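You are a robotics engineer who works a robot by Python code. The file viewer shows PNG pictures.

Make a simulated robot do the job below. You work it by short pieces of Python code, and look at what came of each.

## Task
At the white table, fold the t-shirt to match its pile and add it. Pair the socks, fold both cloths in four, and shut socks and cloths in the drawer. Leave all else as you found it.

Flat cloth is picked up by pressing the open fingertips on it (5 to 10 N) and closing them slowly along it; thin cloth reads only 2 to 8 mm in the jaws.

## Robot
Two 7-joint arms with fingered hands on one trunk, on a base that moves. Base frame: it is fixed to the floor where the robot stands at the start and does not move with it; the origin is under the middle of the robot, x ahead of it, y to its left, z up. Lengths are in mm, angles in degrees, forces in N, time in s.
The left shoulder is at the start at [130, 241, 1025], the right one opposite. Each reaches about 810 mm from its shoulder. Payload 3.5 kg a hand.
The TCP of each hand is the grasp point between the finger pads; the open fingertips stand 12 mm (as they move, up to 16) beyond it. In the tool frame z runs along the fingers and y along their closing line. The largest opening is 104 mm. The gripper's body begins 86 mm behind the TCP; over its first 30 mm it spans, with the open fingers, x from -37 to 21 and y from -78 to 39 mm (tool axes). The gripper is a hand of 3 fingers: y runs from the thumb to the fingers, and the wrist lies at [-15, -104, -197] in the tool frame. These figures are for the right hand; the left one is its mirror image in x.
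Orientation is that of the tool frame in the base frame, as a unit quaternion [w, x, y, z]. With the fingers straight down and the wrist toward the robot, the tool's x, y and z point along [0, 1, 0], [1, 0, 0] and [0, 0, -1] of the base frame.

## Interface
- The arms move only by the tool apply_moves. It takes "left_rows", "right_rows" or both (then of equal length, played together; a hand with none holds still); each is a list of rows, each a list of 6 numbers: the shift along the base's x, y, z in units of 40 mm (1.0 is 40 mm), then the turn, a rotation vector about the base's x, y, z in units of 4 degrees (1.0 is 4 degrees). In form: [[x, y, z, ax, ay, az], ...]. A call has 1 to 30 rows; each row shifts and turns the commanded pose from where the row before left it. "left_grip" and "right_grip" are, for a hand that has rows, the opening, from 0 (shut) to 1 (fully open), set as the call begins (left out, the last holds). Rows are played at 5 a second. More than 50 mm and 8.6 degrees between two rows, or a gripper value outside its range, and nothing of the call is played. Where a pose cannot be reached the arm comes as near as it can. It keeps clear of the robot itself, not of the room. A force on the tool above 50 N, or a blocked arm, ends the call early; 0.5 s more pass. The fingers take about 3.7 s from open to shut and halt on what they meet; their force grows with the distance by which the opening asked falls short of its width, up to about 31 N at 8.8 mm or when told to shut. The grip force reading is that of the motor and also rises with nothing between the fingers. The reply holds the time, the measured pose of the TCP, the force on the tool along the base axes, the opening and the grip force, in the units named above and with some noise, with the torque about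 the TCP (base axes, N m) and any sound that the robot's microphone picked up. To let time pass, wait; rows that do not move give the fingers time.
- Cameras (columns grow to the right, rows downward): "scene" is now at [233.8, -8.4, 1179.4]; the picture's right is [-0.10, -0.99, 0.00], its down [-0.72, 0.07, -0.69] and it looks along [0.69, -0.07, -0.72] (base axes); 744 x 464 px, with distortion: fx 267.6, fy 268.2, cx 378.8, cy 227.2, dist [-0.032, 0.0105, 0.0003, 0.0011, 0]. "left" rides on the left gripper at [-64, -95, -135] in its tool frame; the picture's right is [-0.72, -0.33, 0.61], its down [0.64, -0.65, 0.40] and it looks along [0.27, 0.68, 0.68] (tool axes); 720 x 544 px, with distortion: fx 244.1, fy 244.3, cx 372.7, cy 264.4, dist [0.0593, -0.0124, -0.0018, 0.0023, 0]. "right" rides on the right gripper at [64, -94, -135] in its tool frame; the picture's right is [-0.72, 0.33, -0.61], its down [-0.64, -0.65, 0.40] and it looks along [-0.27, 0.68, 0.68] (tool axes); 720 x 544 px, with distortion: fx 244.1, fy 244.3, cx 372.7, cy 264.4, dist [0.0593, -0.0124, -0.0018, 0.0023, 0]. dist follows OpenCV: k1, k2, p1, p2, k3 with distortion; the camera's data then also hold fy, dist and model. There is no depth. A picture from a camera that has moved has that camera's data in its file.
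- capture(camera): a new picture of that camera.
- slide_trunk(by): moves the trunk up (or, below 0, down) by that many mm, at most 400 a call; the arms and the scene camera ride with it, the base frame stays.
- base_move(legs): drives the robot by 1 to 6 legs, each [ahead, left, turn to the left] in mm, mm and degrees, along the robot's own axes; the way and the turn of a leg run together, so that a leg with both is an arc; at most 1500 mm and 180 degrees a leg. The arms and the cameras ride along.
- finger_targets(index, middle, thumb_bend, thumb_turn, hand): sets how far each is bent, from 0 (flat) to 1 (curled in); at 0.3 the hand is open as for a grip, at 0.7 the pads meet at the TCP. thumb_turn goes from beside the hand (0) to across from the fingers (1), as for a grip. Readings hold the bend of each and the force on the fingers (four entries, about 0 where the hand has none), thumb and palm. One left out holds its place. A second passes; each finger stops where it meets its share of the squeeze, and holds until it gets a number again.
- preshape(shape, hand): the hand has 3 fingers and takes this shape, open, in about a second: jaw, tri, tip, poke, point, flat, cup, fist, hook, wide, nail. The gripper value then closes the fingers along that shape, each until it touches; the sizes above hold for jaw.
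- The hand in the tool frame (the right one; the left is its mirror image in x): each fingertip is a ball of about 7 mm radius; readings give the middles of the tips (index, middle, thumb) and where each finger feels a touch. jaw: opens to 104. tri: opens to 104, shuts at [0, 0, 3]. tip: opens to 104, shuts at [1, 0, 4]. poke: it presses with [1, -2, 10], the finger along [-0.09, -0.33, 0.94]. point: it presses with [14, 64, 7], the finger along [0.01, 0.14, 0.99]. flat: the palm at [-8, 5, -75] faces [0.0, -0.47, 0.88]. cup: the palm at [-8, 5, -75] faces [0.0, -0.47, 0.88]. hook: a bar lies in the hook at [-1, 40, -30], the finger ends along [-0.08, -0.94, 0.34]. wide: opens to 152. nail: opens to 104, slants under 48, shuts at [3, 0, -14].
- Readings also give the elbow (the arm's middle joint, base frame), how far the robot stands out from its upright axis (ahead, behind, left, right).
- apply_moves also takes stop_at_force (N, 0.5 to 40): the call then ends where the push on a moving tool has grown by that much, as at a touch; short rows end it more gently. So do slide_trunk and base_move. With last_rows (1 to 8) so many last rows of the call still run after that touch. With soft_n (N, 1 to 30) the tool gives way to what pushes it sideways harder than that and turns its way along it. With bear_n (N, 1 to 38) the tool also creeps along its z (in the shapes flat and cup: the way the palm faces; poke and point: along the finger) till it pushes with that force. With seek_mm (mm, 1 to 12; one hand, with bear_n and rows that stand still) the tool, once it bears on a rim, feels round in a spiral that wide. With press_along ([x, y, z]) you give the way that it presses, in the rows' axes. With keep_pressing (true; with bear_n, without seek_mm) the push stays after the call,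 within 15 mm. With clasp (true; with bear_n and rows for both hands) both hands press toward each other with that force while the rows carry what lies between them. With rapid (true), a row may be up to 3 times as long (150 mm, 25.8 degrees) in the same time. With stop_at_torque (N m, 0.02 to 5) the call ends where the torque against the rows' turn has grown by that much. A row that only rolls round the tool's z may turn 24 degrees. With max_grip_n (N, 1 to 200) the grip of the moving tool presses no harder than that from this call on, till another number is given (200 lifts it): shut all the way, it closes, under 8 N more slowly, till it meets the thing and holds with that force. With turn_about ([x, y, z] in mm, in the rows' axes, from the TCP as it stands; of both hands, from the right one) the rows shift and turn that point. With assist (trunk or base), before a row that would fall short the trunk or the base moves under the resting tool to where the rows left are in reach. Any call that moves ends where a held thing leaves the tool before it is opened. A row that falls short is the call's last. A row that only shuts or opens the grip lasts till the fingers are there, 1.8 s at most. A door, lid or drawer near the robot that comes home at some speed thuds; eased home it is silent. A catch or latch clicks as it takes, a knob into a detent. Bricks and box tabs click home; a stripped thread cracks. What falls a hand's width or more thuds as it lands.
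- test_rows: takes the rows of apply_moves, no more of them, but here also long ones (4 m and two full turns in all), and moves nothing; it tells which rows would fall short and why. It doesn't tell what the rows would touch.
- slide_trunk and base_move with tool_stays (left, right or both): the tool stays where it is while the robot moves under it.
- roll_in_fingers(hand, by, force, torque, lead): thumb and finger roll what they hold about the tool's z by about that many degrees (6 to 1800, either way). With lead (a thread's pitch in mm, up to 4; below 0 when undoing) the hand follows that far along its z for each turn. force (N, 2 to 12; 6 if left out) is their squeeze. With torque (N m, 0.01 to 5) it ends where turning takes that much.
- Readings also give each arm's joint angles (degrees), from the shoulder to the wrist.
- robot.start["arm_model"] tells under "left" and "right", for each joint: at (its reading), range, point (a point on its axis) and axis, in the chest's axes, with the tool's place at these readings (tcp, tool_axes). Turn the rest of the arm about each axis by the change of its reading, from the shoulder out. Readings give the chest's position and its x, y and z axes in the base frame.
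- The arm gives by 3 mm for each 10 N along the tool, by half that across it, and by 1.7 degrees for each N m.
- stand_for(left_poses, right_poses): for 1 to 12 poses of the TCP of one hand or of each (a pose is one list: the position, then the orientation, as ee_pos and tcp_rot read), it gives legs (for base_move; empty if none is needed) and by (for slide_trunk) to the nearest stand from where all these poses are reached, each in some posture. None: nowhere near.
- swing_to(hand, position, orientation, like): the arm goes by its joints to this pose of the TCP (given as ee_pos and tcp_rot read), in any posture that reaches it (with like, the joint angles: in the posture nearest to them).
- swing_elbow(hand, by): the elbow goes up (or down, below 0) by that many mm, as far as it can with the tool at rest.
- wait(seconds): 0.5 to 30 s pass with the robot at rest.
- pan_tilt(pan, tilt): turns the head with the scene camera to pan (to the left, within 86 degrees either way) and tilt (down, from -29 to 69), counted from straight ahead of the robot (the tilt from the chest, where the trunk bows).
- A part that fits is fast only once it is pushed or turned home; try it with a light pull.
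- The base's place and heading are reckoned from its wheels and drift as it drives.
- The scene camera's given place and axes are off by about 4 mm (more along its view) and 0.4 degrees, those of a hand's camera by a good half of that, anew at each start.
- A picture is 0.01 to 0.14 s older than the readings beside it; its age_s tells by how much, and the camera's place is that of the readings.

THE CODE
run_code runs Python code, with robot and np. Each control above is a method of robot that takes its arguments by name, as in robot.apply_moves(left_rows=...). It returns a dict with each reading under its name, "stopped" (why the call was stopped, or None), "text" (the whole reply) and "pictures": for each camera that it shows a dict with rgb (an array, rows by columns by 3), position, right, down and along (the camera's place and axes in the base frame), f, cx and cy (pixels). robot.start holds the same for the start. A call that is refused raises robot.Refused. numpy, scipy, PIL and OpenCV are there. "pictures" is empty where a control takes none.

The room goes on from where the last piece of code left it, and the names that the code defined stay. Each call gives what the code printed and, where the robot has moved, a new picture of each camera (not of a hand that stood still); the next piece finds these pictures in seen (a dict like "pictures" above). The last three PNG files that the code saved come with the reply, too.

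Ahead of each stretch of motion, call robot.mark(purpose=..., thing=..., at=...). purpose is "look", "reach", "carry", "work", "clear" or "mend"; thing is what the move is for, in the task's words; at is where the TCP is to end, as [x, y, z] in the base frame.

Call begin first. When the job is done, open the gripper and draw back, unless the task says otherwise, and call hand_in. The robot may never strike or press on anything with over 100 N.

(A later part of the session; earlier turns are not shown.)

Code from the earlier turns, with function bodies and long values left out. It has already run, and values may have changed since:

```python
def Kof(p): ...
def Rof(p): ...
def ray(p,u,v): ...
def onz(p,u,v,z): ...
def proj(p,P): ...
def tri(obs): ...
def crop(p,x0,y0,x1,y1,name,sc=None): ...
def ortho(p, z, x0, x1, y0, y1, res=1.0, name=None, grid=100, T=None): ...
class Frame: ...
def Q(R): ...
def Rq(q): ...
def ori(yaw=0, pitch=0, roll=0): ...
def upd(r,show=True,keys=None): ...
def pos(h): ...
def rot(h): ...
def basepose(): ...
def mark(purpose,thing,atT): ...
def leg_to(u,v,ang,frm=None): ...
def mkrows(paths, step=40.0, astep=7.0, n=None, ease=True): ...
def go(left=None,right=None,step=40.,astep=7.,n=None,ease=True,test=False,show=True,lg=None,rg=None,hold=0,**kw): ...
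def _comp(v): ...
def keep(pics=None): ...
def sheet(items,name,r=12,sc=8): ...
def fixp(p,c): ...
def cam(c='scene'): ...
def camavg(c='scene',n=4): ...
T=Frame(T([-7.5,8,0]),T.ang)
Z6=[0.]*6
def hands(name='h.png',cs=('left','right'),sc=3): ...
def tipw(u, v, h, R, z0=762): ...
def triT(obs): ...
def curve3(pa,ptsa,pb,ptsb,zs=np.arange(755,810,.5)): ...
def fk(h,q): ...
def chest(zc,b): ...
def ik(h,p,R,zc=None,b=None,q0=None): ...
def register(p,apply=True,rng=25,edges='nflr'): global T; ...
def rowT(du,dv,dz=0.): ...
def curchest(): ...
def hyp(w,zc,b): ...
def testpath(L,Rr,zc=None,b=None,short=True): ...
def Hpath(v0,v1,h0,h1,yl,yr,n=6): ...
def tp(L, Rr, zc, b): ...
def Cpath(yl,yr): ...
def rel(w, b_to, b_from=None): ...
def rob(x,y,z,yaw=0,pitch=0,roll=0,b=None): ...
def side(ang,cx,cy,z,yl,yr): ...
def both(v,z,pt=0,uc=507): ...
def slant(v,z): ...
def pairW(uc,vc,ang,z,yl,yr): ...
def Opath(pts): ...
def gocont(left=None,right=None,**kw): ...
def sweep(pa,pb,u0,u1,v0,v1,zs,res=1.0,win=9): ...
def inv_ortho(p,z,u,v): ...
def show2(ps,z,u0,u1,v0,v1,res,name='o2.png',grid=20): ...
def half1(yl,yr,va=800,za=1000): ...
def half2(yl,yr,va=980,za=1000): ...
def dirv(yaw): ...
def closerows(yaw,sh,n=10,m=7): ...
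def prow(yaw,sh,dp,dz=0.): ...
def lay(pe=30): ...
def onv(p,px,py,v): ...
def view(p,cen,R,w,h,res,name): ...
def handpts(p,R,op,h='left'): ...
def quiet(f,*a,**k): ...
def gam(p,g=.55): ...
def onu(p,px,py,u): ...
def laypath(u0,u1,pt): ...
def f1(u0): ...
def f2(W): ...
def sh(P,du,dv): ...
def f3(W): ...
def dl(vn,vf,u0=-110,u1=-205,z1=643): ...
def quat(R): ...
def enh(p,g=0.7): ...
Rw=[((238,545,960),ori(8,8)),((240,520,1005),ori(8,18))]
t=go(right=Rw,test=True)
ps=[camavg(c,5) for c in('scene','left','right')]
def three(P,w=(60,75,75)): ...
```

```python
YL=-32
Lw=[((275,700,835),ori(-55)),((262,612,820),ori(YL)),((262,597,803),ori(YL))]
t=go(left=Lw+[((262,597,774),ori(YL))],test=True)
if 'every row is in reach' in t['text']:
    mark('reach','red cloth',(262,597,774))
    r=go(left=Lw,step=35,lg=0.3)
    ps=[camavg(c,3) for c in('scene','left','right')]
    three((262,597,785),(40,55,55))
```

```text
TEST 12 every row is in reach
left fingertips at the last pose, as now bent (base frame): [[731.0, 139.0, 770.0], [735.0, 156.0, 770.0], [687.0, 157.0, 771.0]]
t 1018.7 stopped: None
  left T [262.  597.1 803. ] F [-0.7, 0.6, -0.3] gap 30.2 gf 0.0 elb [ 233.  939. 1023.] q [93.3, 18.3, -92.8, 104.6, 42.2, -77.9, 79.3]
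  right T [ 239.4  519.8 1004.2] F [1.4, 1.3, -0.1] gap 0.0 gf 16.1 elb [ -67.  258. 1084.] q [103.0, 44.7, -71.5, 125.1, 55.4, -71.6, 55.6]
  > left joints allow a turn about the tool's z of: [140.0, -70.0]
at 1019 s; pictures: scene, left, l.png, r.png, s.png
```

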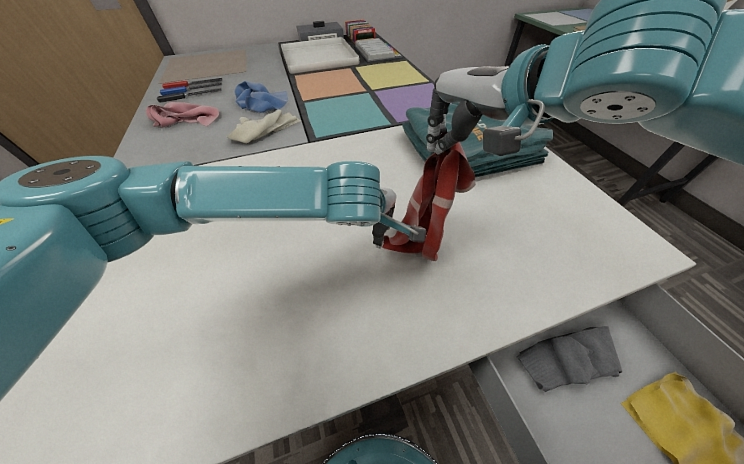

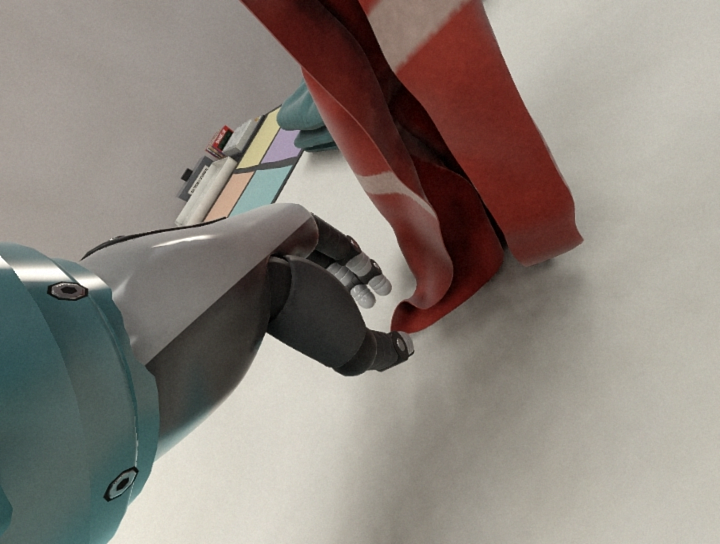

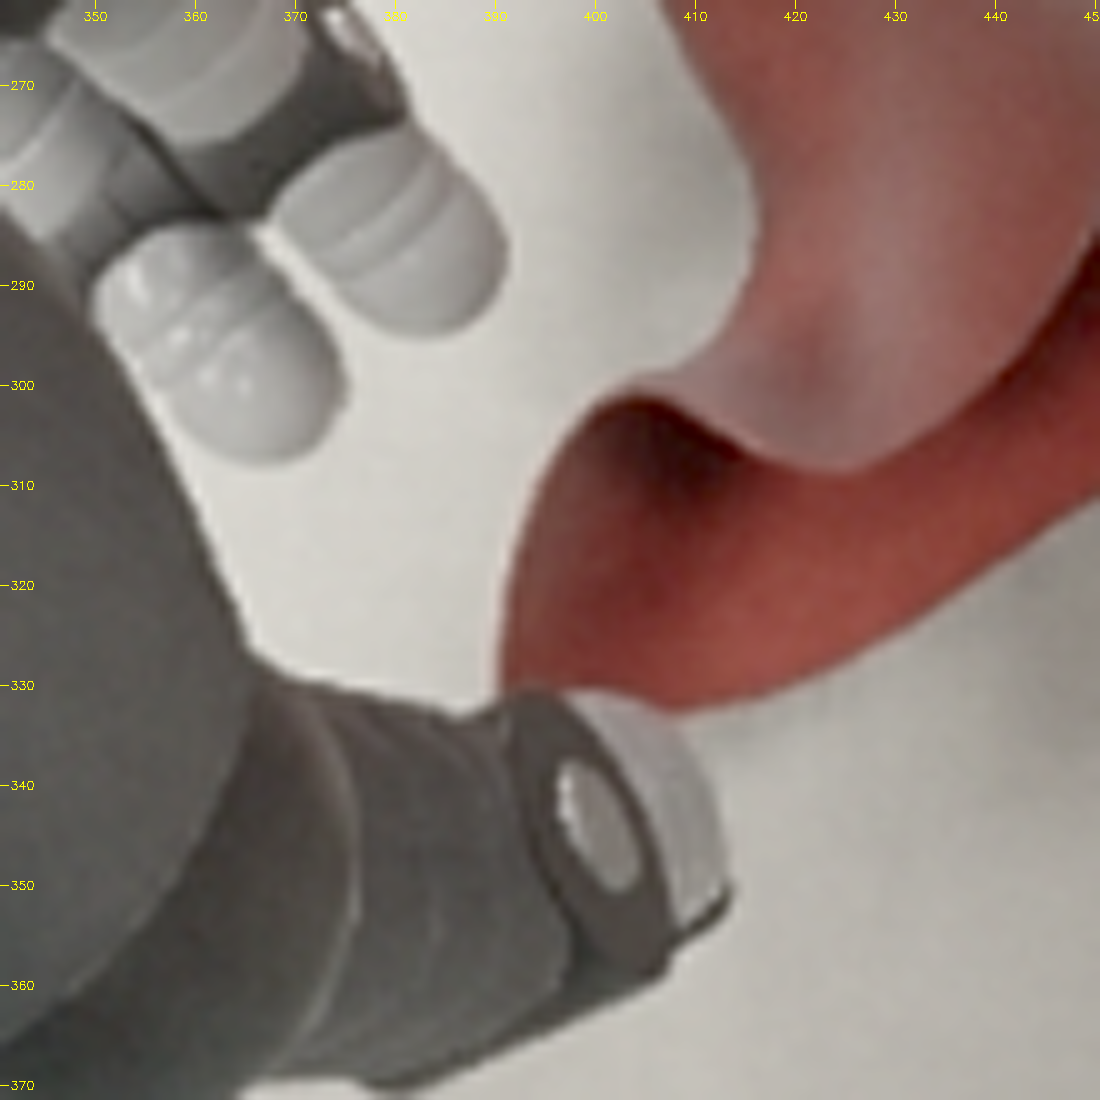

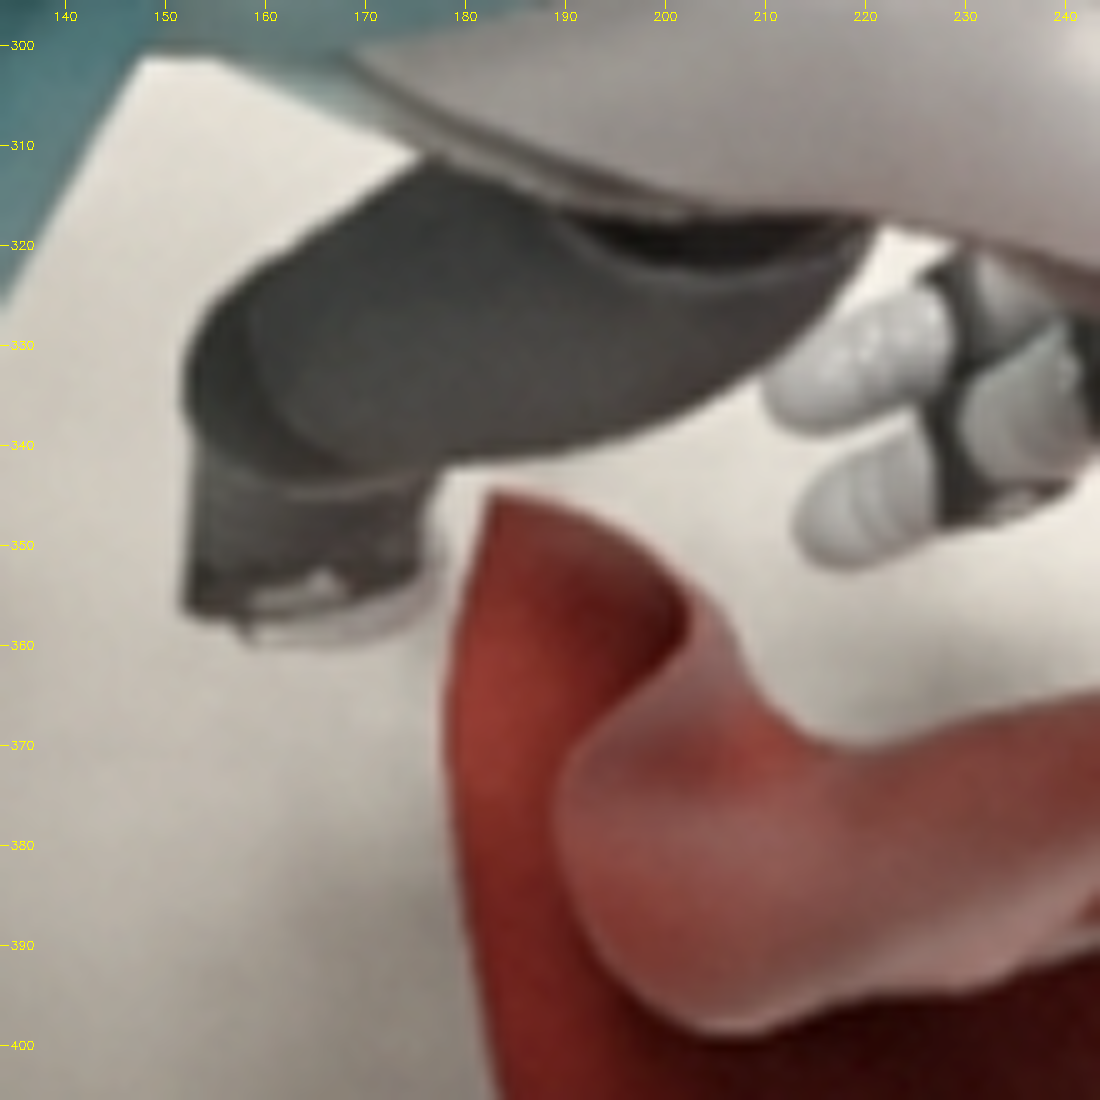

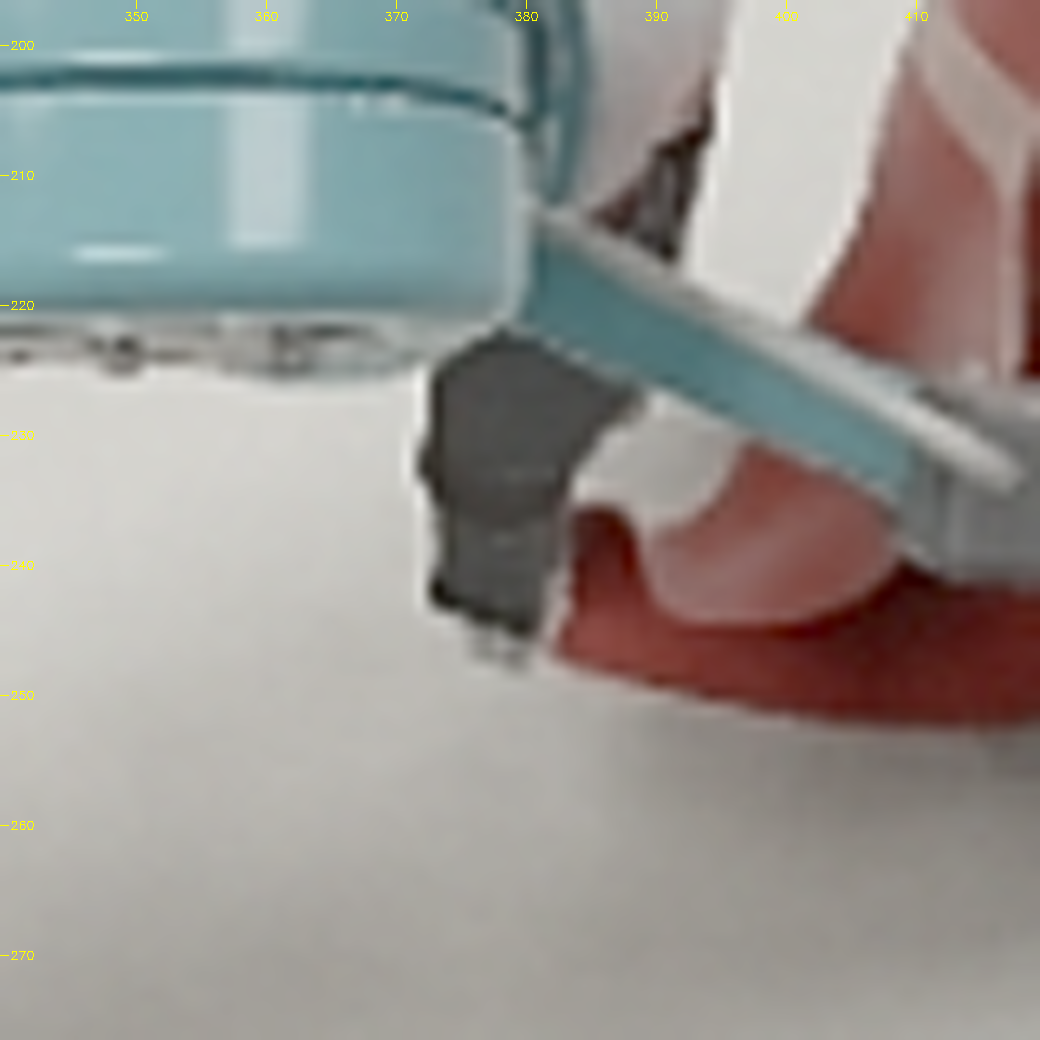

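```python
print(triT([(ps[1],390,333),(ps[2],182.7,344.3)]))
print(triT([(ps[1],404,300.5),(ps[2],202.5,356.5)]))
print(triT([(ps[1],420,330),(ps[2],178,370)]))
print(triT([(ps[1],393,315),(ps[2],193,347)]))
```

```text
(array([269. , 610.2, 774.8]), [0.4, 0.4])
(array([270.4, 583.5, 775.8]), [1.4, 1.4])
(array([260.7, 595.6, 747.4]), [2.8, 2.8])
(array([267.8, 597.9, 783.8]), [1.4, 1.4])
at 1019 s; pictures: none, as the robot has not moved
```

```python
r=go(left=[((265,597,790),ori(YL)),((265,596,773.5),ori(YL))],step=15,show=False)
r=robot.apply_moves(left_rows=[Z6]*8,left_grip=0,max_grip_n=16); upd(r); print(r['left_fingertips'])
ps=[camavg(c,3) for c in('scene','left','right')]
three((262,597,785),(40,55,55))
```

```text
t 1022.0 stopped: None
  left T [264.1 596.2 773.2] F [-0.5, 0.4, -0.3] gap 0.0 gf 16.0 elb [ 229.  938. 1010.] q [91.0, 17.9, -95.6, 102.2, 39.0, -74.6, 80.4]
  right T [ 239.4  519.8 1004.1] F [1.3, 1.0, 0.0] gap 0.0 gf 15.9 elb [ -67.  258. 1084.] q [103.0, 44.7, -71.5, 125.1, 55.4, -71.5, 55.6]
  > left_mean force: [-0.43, 0.28, 0.03]
  > right_mean force: [1.2, 0.9, -0.08]
  > left joints allow a turn about the tool's z of: [130.0, -90.0]
[[-5.9, 1.7, 3.9], [10.2, 0.7, 3.1], [0.7, -7.9, 4.0]]
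at 1022 s; pictures: scene, left, l.png, r.png, s.png
```

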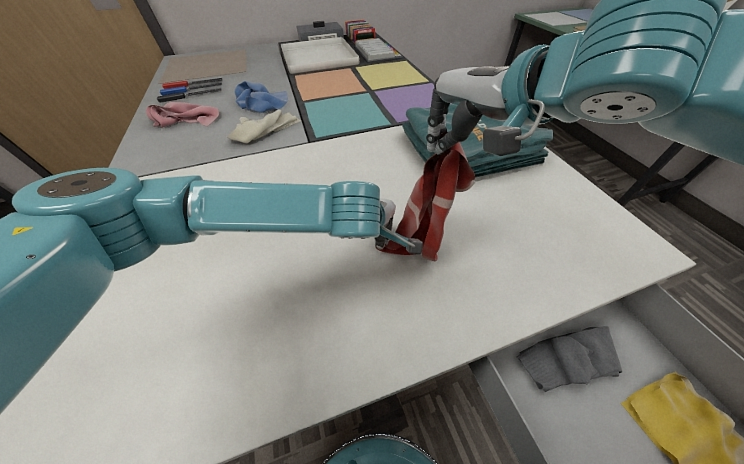

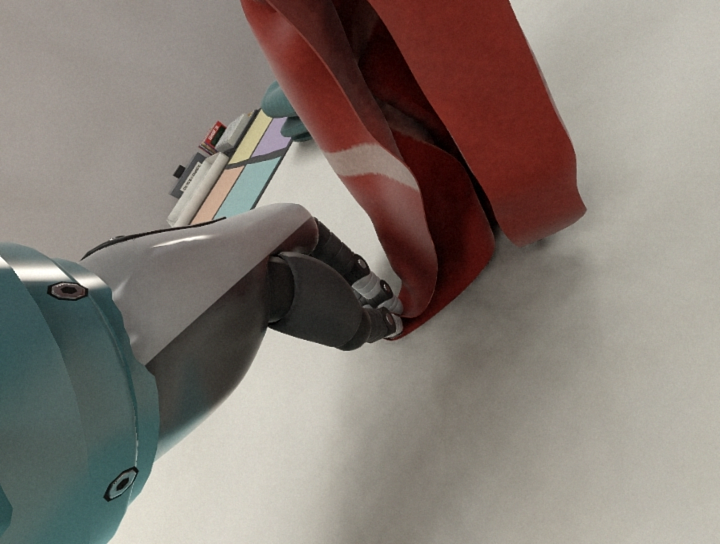

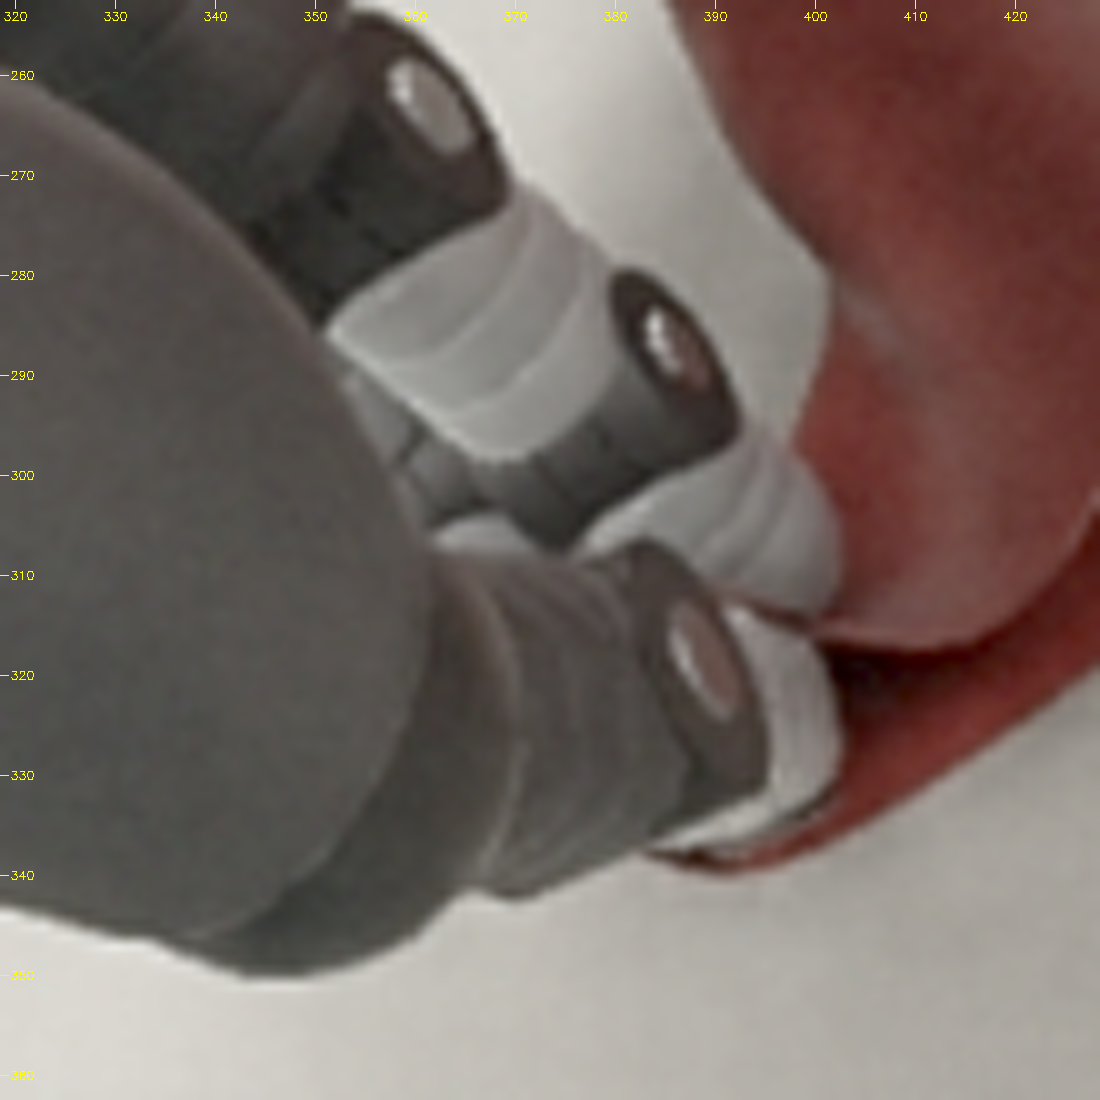

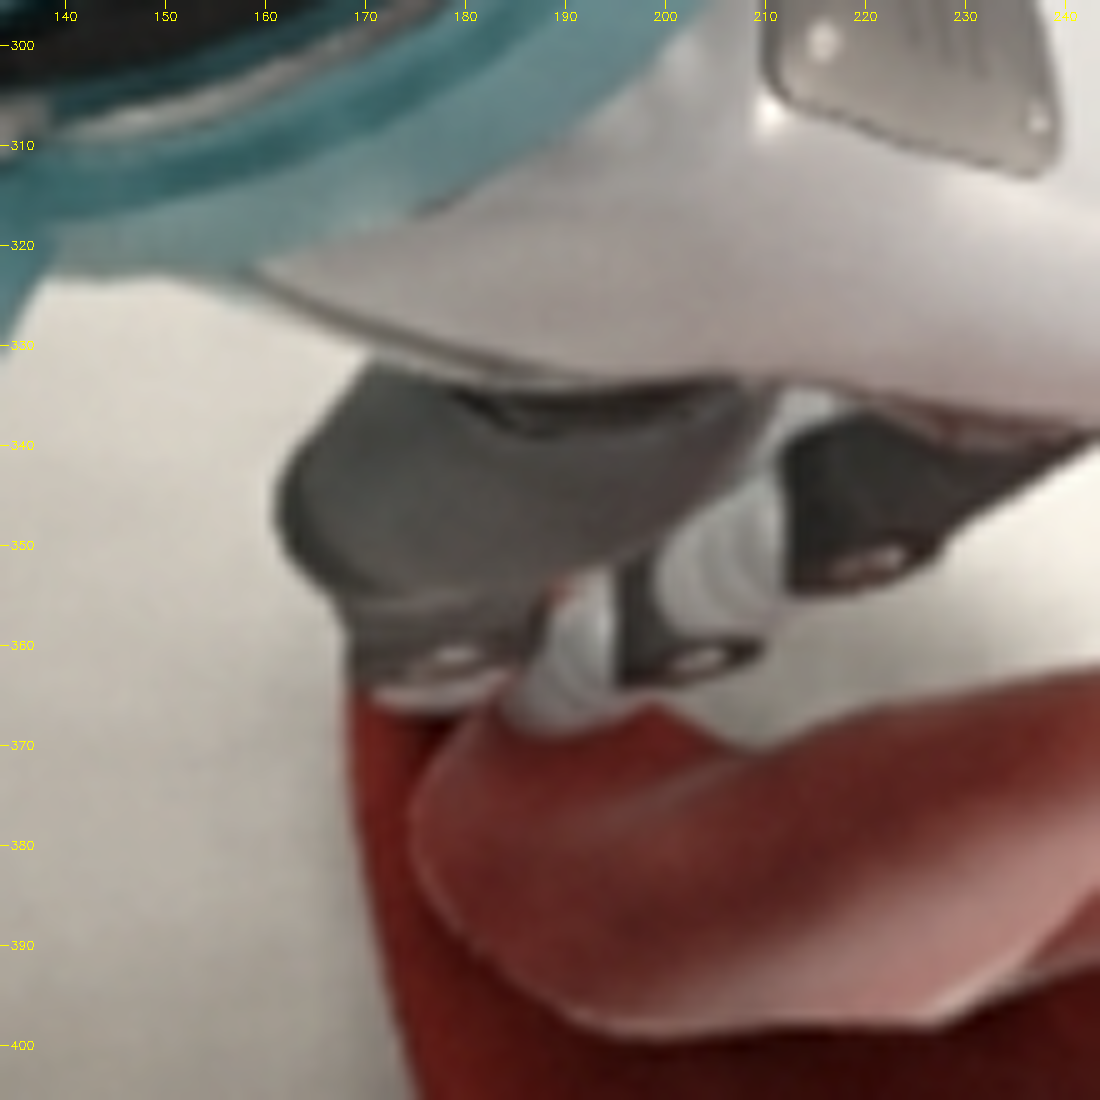

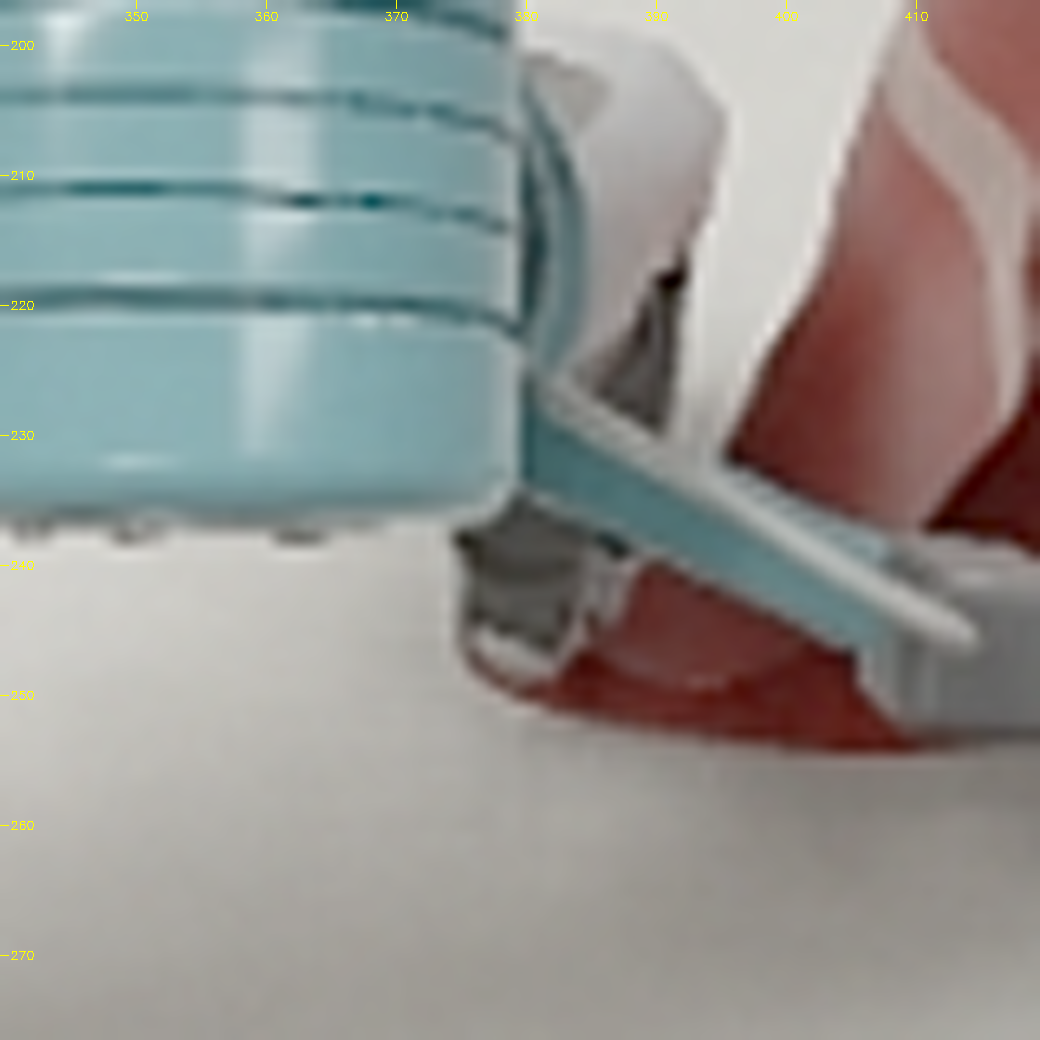

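```python
Lw=[((280,655,815),ori(-35)),((300,730,900),ori(-42,8)),((305,752,1030),ori(-45,22))]
Rw=[((239,520,1004),ori(8,18)),((239,520,1012),ori(8,19)),((232,518,1030),ori(8,22))]
t=go(left=Lw,right=Rw,test=True)
if 'every row is in reach' in t['text']:
    mark('work','red cloth',Lw[-1][0])
    r=gocont(left=Lw,right=Rw,step=28); print(r['left_fingertips'],r['right_fingertips'])
    ps=[camavg(c,3) for c in('scene','left','right')]
    three((260,630,900),(90,150,150))
```

```text
TEST 10 every row is in reach
left fingertips at the last pose, as now bent (base frame): [[706.0, 305.0, 1028.0], [712.0, 320.0, 1028.0], [701.0, 315.0, 1024.0]]
right fingertips at the last pose, as now bent (base frame): [[703.0, 76.0, 1027.0], [712.0, 59.0, 1027.0], [702.0, 65.0, 1026.0]]
t 1025.6 stopped: None
  left T [ 305.4  751.7 1030.7] F [-0.3, 0.0, -1.2] gap 0.0 gf 16.2 elb [ 176. 1155. 1111.] q [112.9, 61.7, -78.3, 132.1, 60.9, -61.9, 54.5]
  right T [ 232.4  517.8 1030.5] F [0.7, 0.6, -0.2] gap 0.0 gf 15.6 elb [ -76.  254. 1090.] q [104.1, 46.5, -69.2, 128.3, 54.2, -71.9, 57.3]
  > left joints allow a turn about the tool's z of: [210.0, -120.0]
  > right joints allow a turn about the tool's z of: [120.0, -210.0]
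[[-5.9, 1.7, 3.9], [9.6, 2.4, 3.2], [0.9, -6.7, 3.7]] [[8.8, 0.9, 4.2], [-9.7, 2.3, 4.1], [-1.2, -5.2, 2.7]]
at 1026 s; pictures: scene, right, left, l.png, r.png, s.png
```

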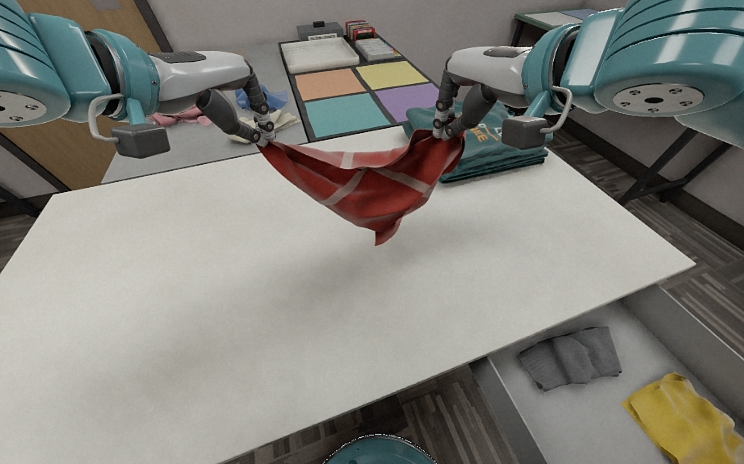

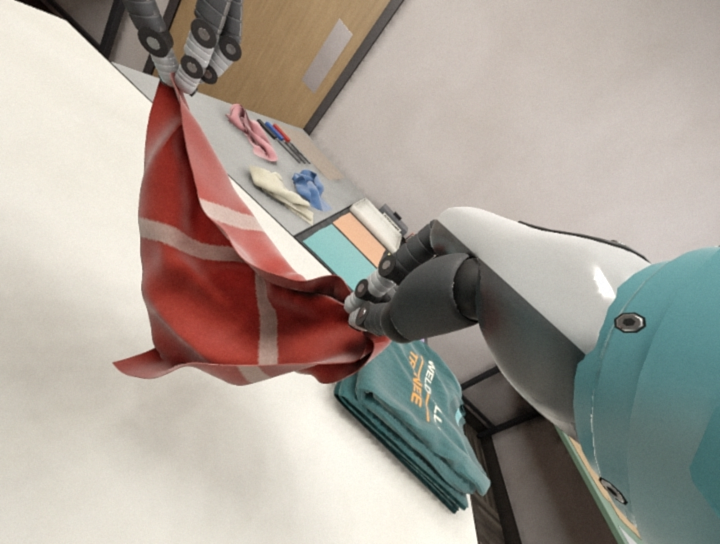

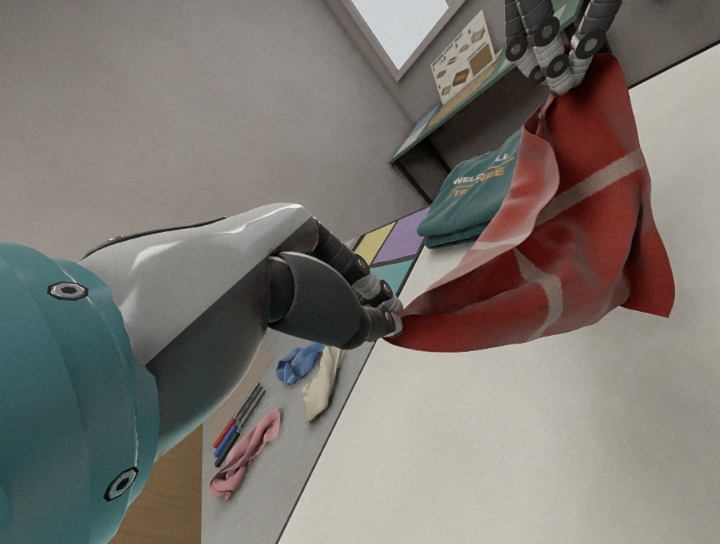

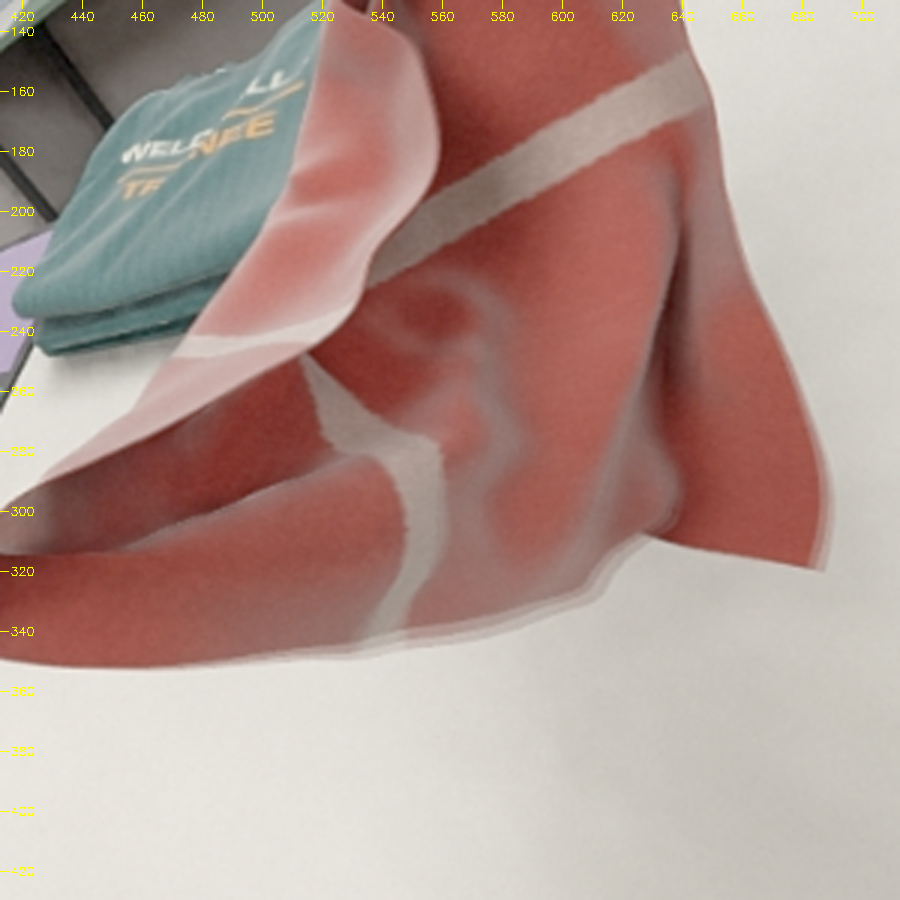

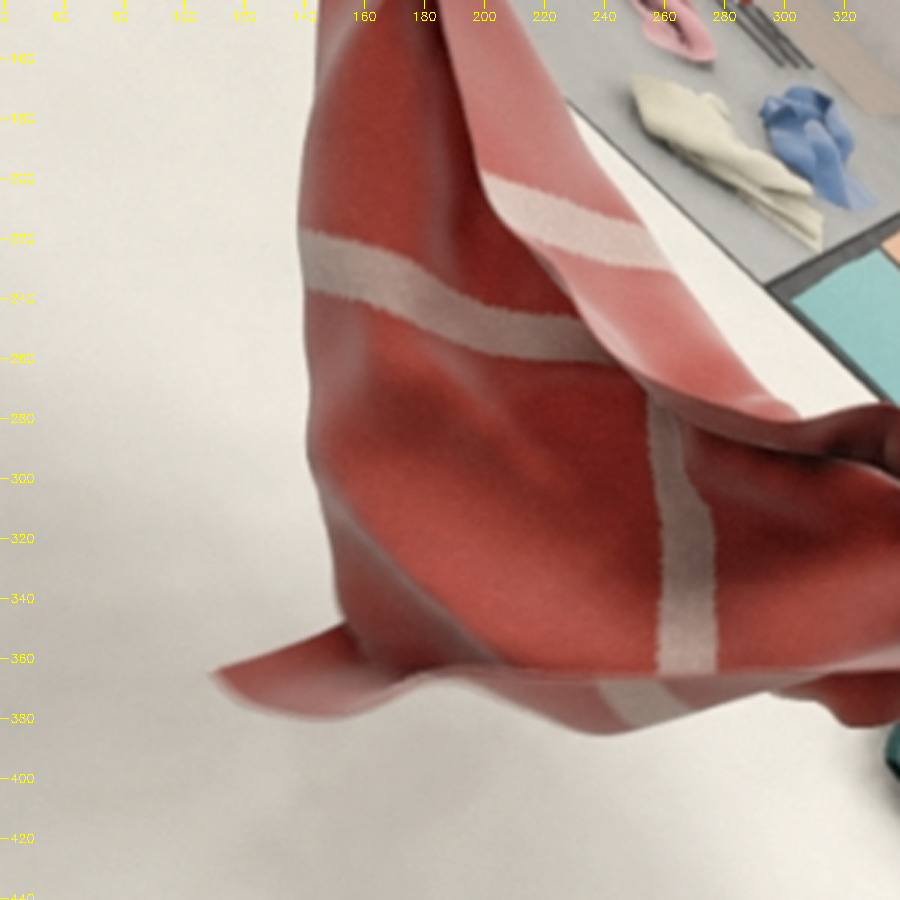

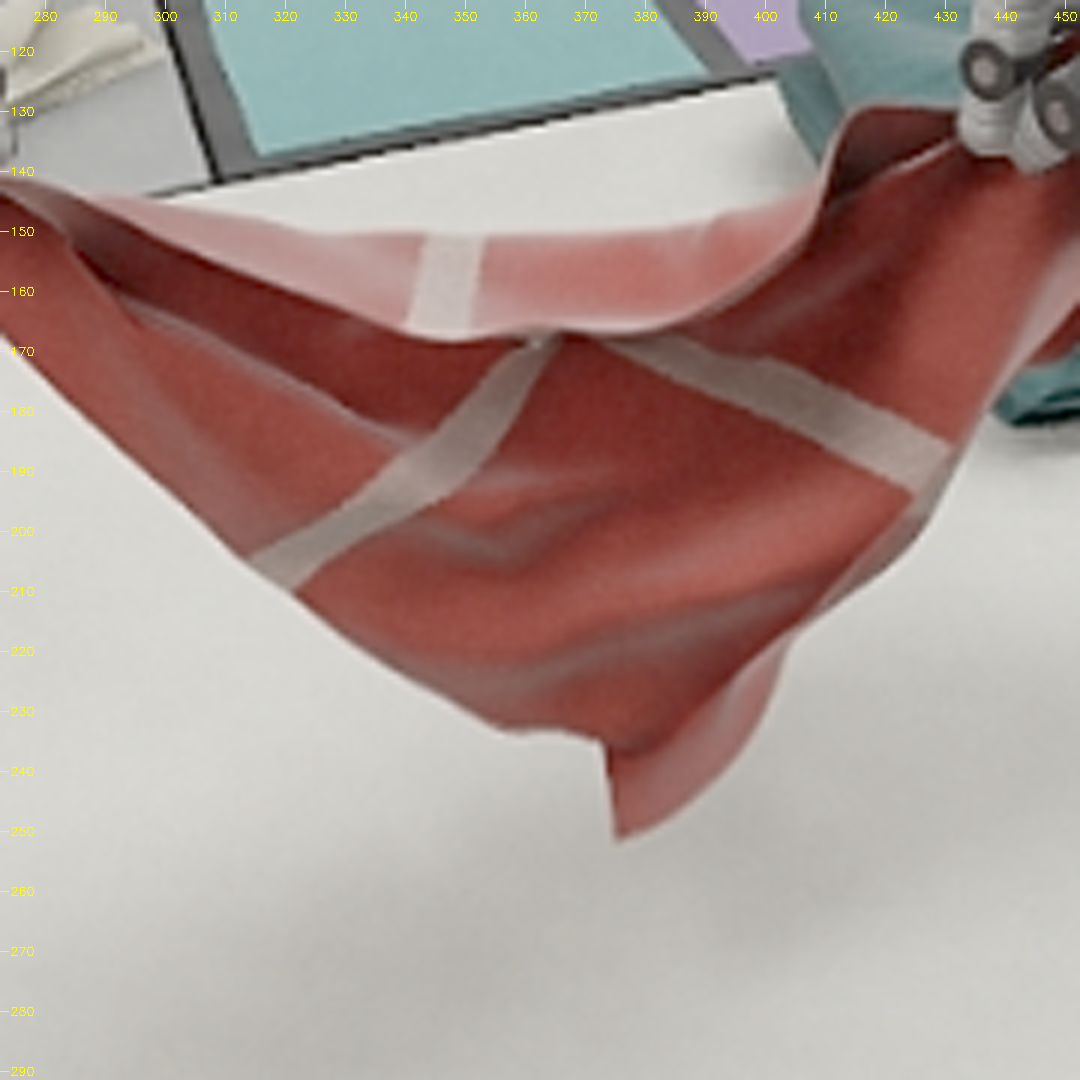

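```python
ps=[camavg(c,1) for c in('scene','left','right')]
three((260,630,850),(70,120,120))
print(triT([(ps[0],375.5,251),(ps[1],686,319),(ps[2],108,365)]))
Lw=[((310,760,1000),ori(-45,20)),((335,775,935),ori(-40,14)),((385,790,865),ori(-35,10)),((430,795,800),ori(-30,8))]
Rw=[((245,524,1000),ori(8,20)),((290,535,935),ori(5,14)),((360,546,865),ori(0,10)),((420,552,795),ori(-5,8))]
t=go(left=Lw,right=Rw,test=True)
```

```text
(array([204.4, 627.5, 837.3]), [3.4, 3.6, 6.8])
TEST 10 every row is in reach
left fingertips at the last pose, as now bent (base frame): [[813.0, 383.0, 796.0], [817.0, 399.0, 797.0], [806.0, 392.0, 795.0]]
right fingertips at the last pose, as now bent (base frame): [[874.0, 164.0, 791.0], [879.0, 146.0, 791.0], [870.0, 154.0, 791.0]]
at 1027 s; pictures: scene, l.png, r.png, s.png
```

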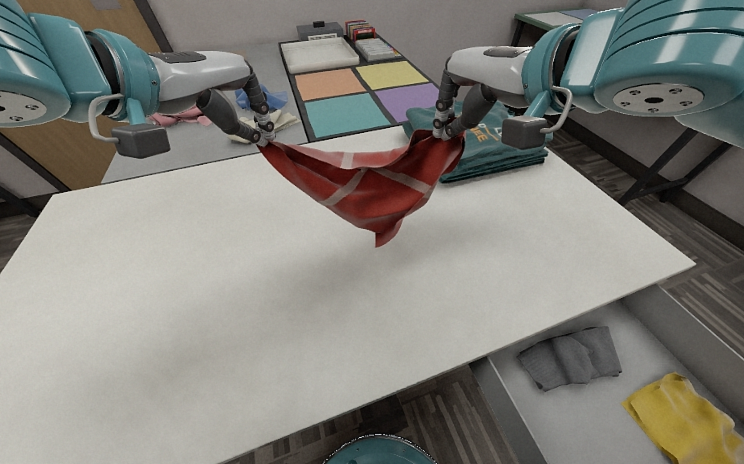

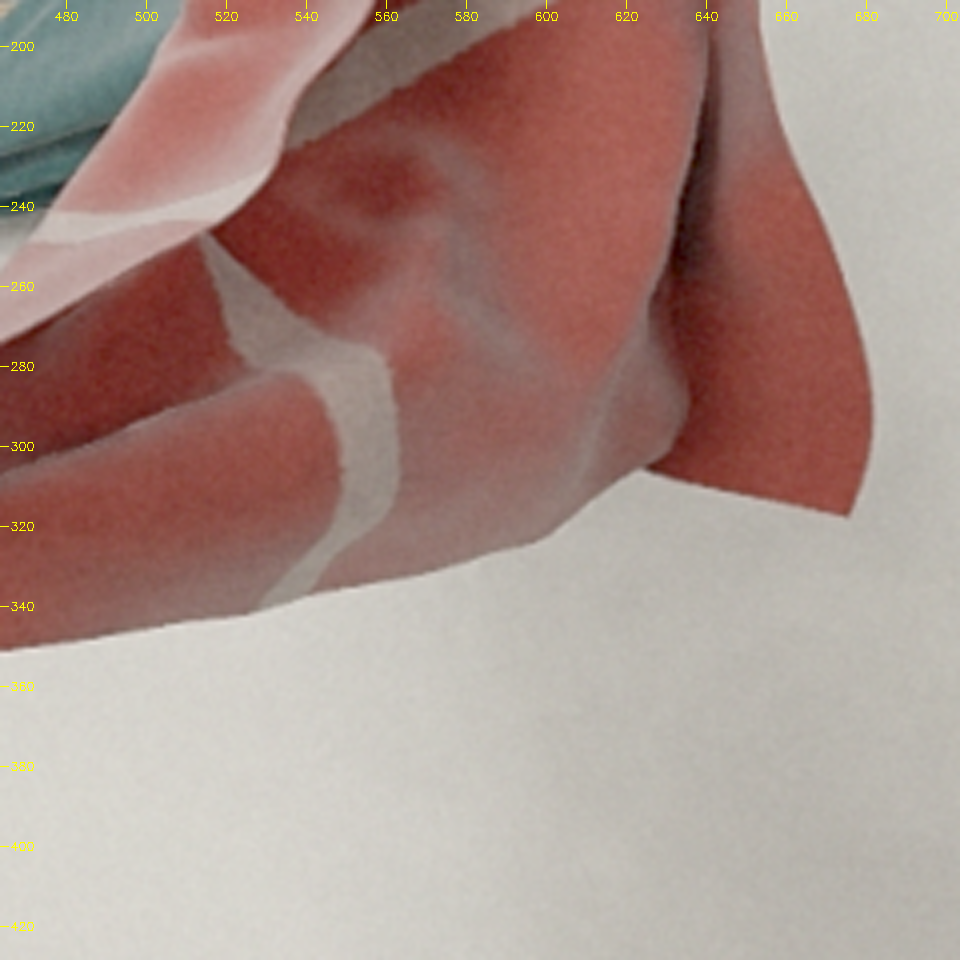

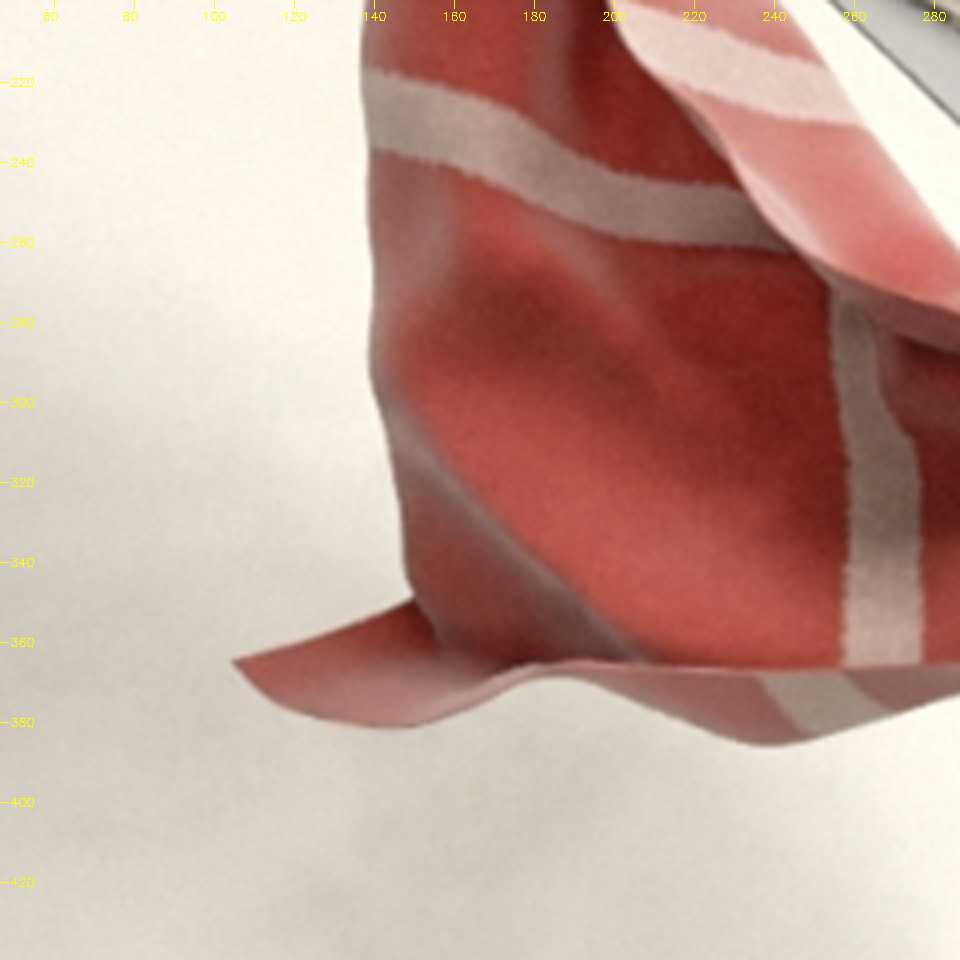

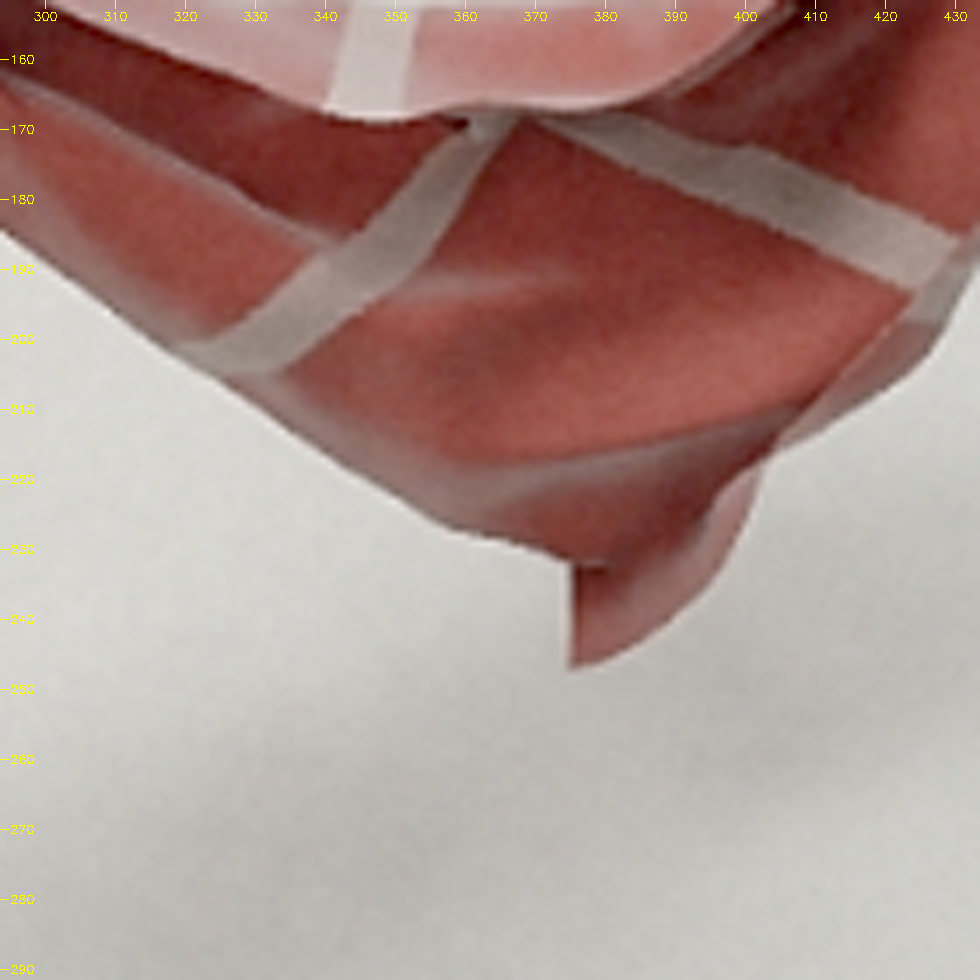

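```python
Lw=[((305,760,950),ori(-45,15)),((330,772,890),ori(-40,10)),((375,785,835),ori(-35,6)),((405,790,795),ori(-32,5))]
Rw=[((245,524,950),ori(8,15)),((285,533,890),ori(5,10)),((345,543,835),ori(0,6)),((388,548,790),ori(-5,5))]
t=go(left=Lw,right=Rw,test=True)
if 'every row is in reach' in t['text']:
    mark('carry','red cloth',Rw[-1][0])
    r=gocont(left=Lw,right=Rw,step=28)
    mark('clear','red cloth',(388,548,840))
    r=robot.apply_moves(right_rows=[Z6]*3,right_grip=0.3); upd(r,False)
    r=go(right=[((388,556,830),ori(-5,3)),((300,560,865),ori(5,0))],step=30,rg=0.3)
    ps=[camavg(c,3) for c in('scene','left','right')]
    show2(ps,765,160,480,480,820,0.65,'o2.png')
```

```text
TEST 9 every row is in reach
left fingertips at the last pose, as now bent (base frame): [[790.0, 371.0, 791.0], [794.0, 387.0, 792.0], [784.0, 380.0, 790.0]]
right fingertips at the last pose, as now bent (base frame): [[844.0, 151.0, 786.0], [849.0, 132.0, 786.0], [840.0, 141.0, 787.0]]
t 1029.7 stopped: None
  left T [404.7 790.  794.1] F [-0.5, 0.1, -0.4] gap 0.0 gf 16.0 elb [ 197. 1119. 1035.] q [91.4, 53.5, -92.1, 104.5, 46.1, -50.1, 54.3]
  right T [387.8 548.6 789.9] F [0.8, 1.3, 0.4] gap 0.0 gf 15.8 elb [ 36. 385. 997.] q [87.3, 12.9, -83.3, 72.7, 41.1, -59.5, 54.3]
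  > left joints allow a turn about the tool's z of: [130.0, -160.0]
  > right joints allow a turn about the tool's z of: [70.0, -70.0]
t 1033.0 stopped: None
  left T [404.8 790.3 794.2] F [-0.4, 0.4, -0.2] gap 0.0 gf 16.3 elb [ 197. 1119. 1034.] q [91.5, 53.6, -92.0, 104.7, 46.1, -50.2, 54.3]
  right T [300.6 559.3 864.3] F [1.7, 1.0, 0.5] gap 32.0 gf 0.0 elb [  10.  330. 1036.] q [94.5, 24.6, -81.1, 98.9, 53.2, -72.1, 52.1]
  > right joints allow a turn about the tool's z of: [120.0, -100.0]
at 1033 s; pictures: scene, right, left, o2.png
```

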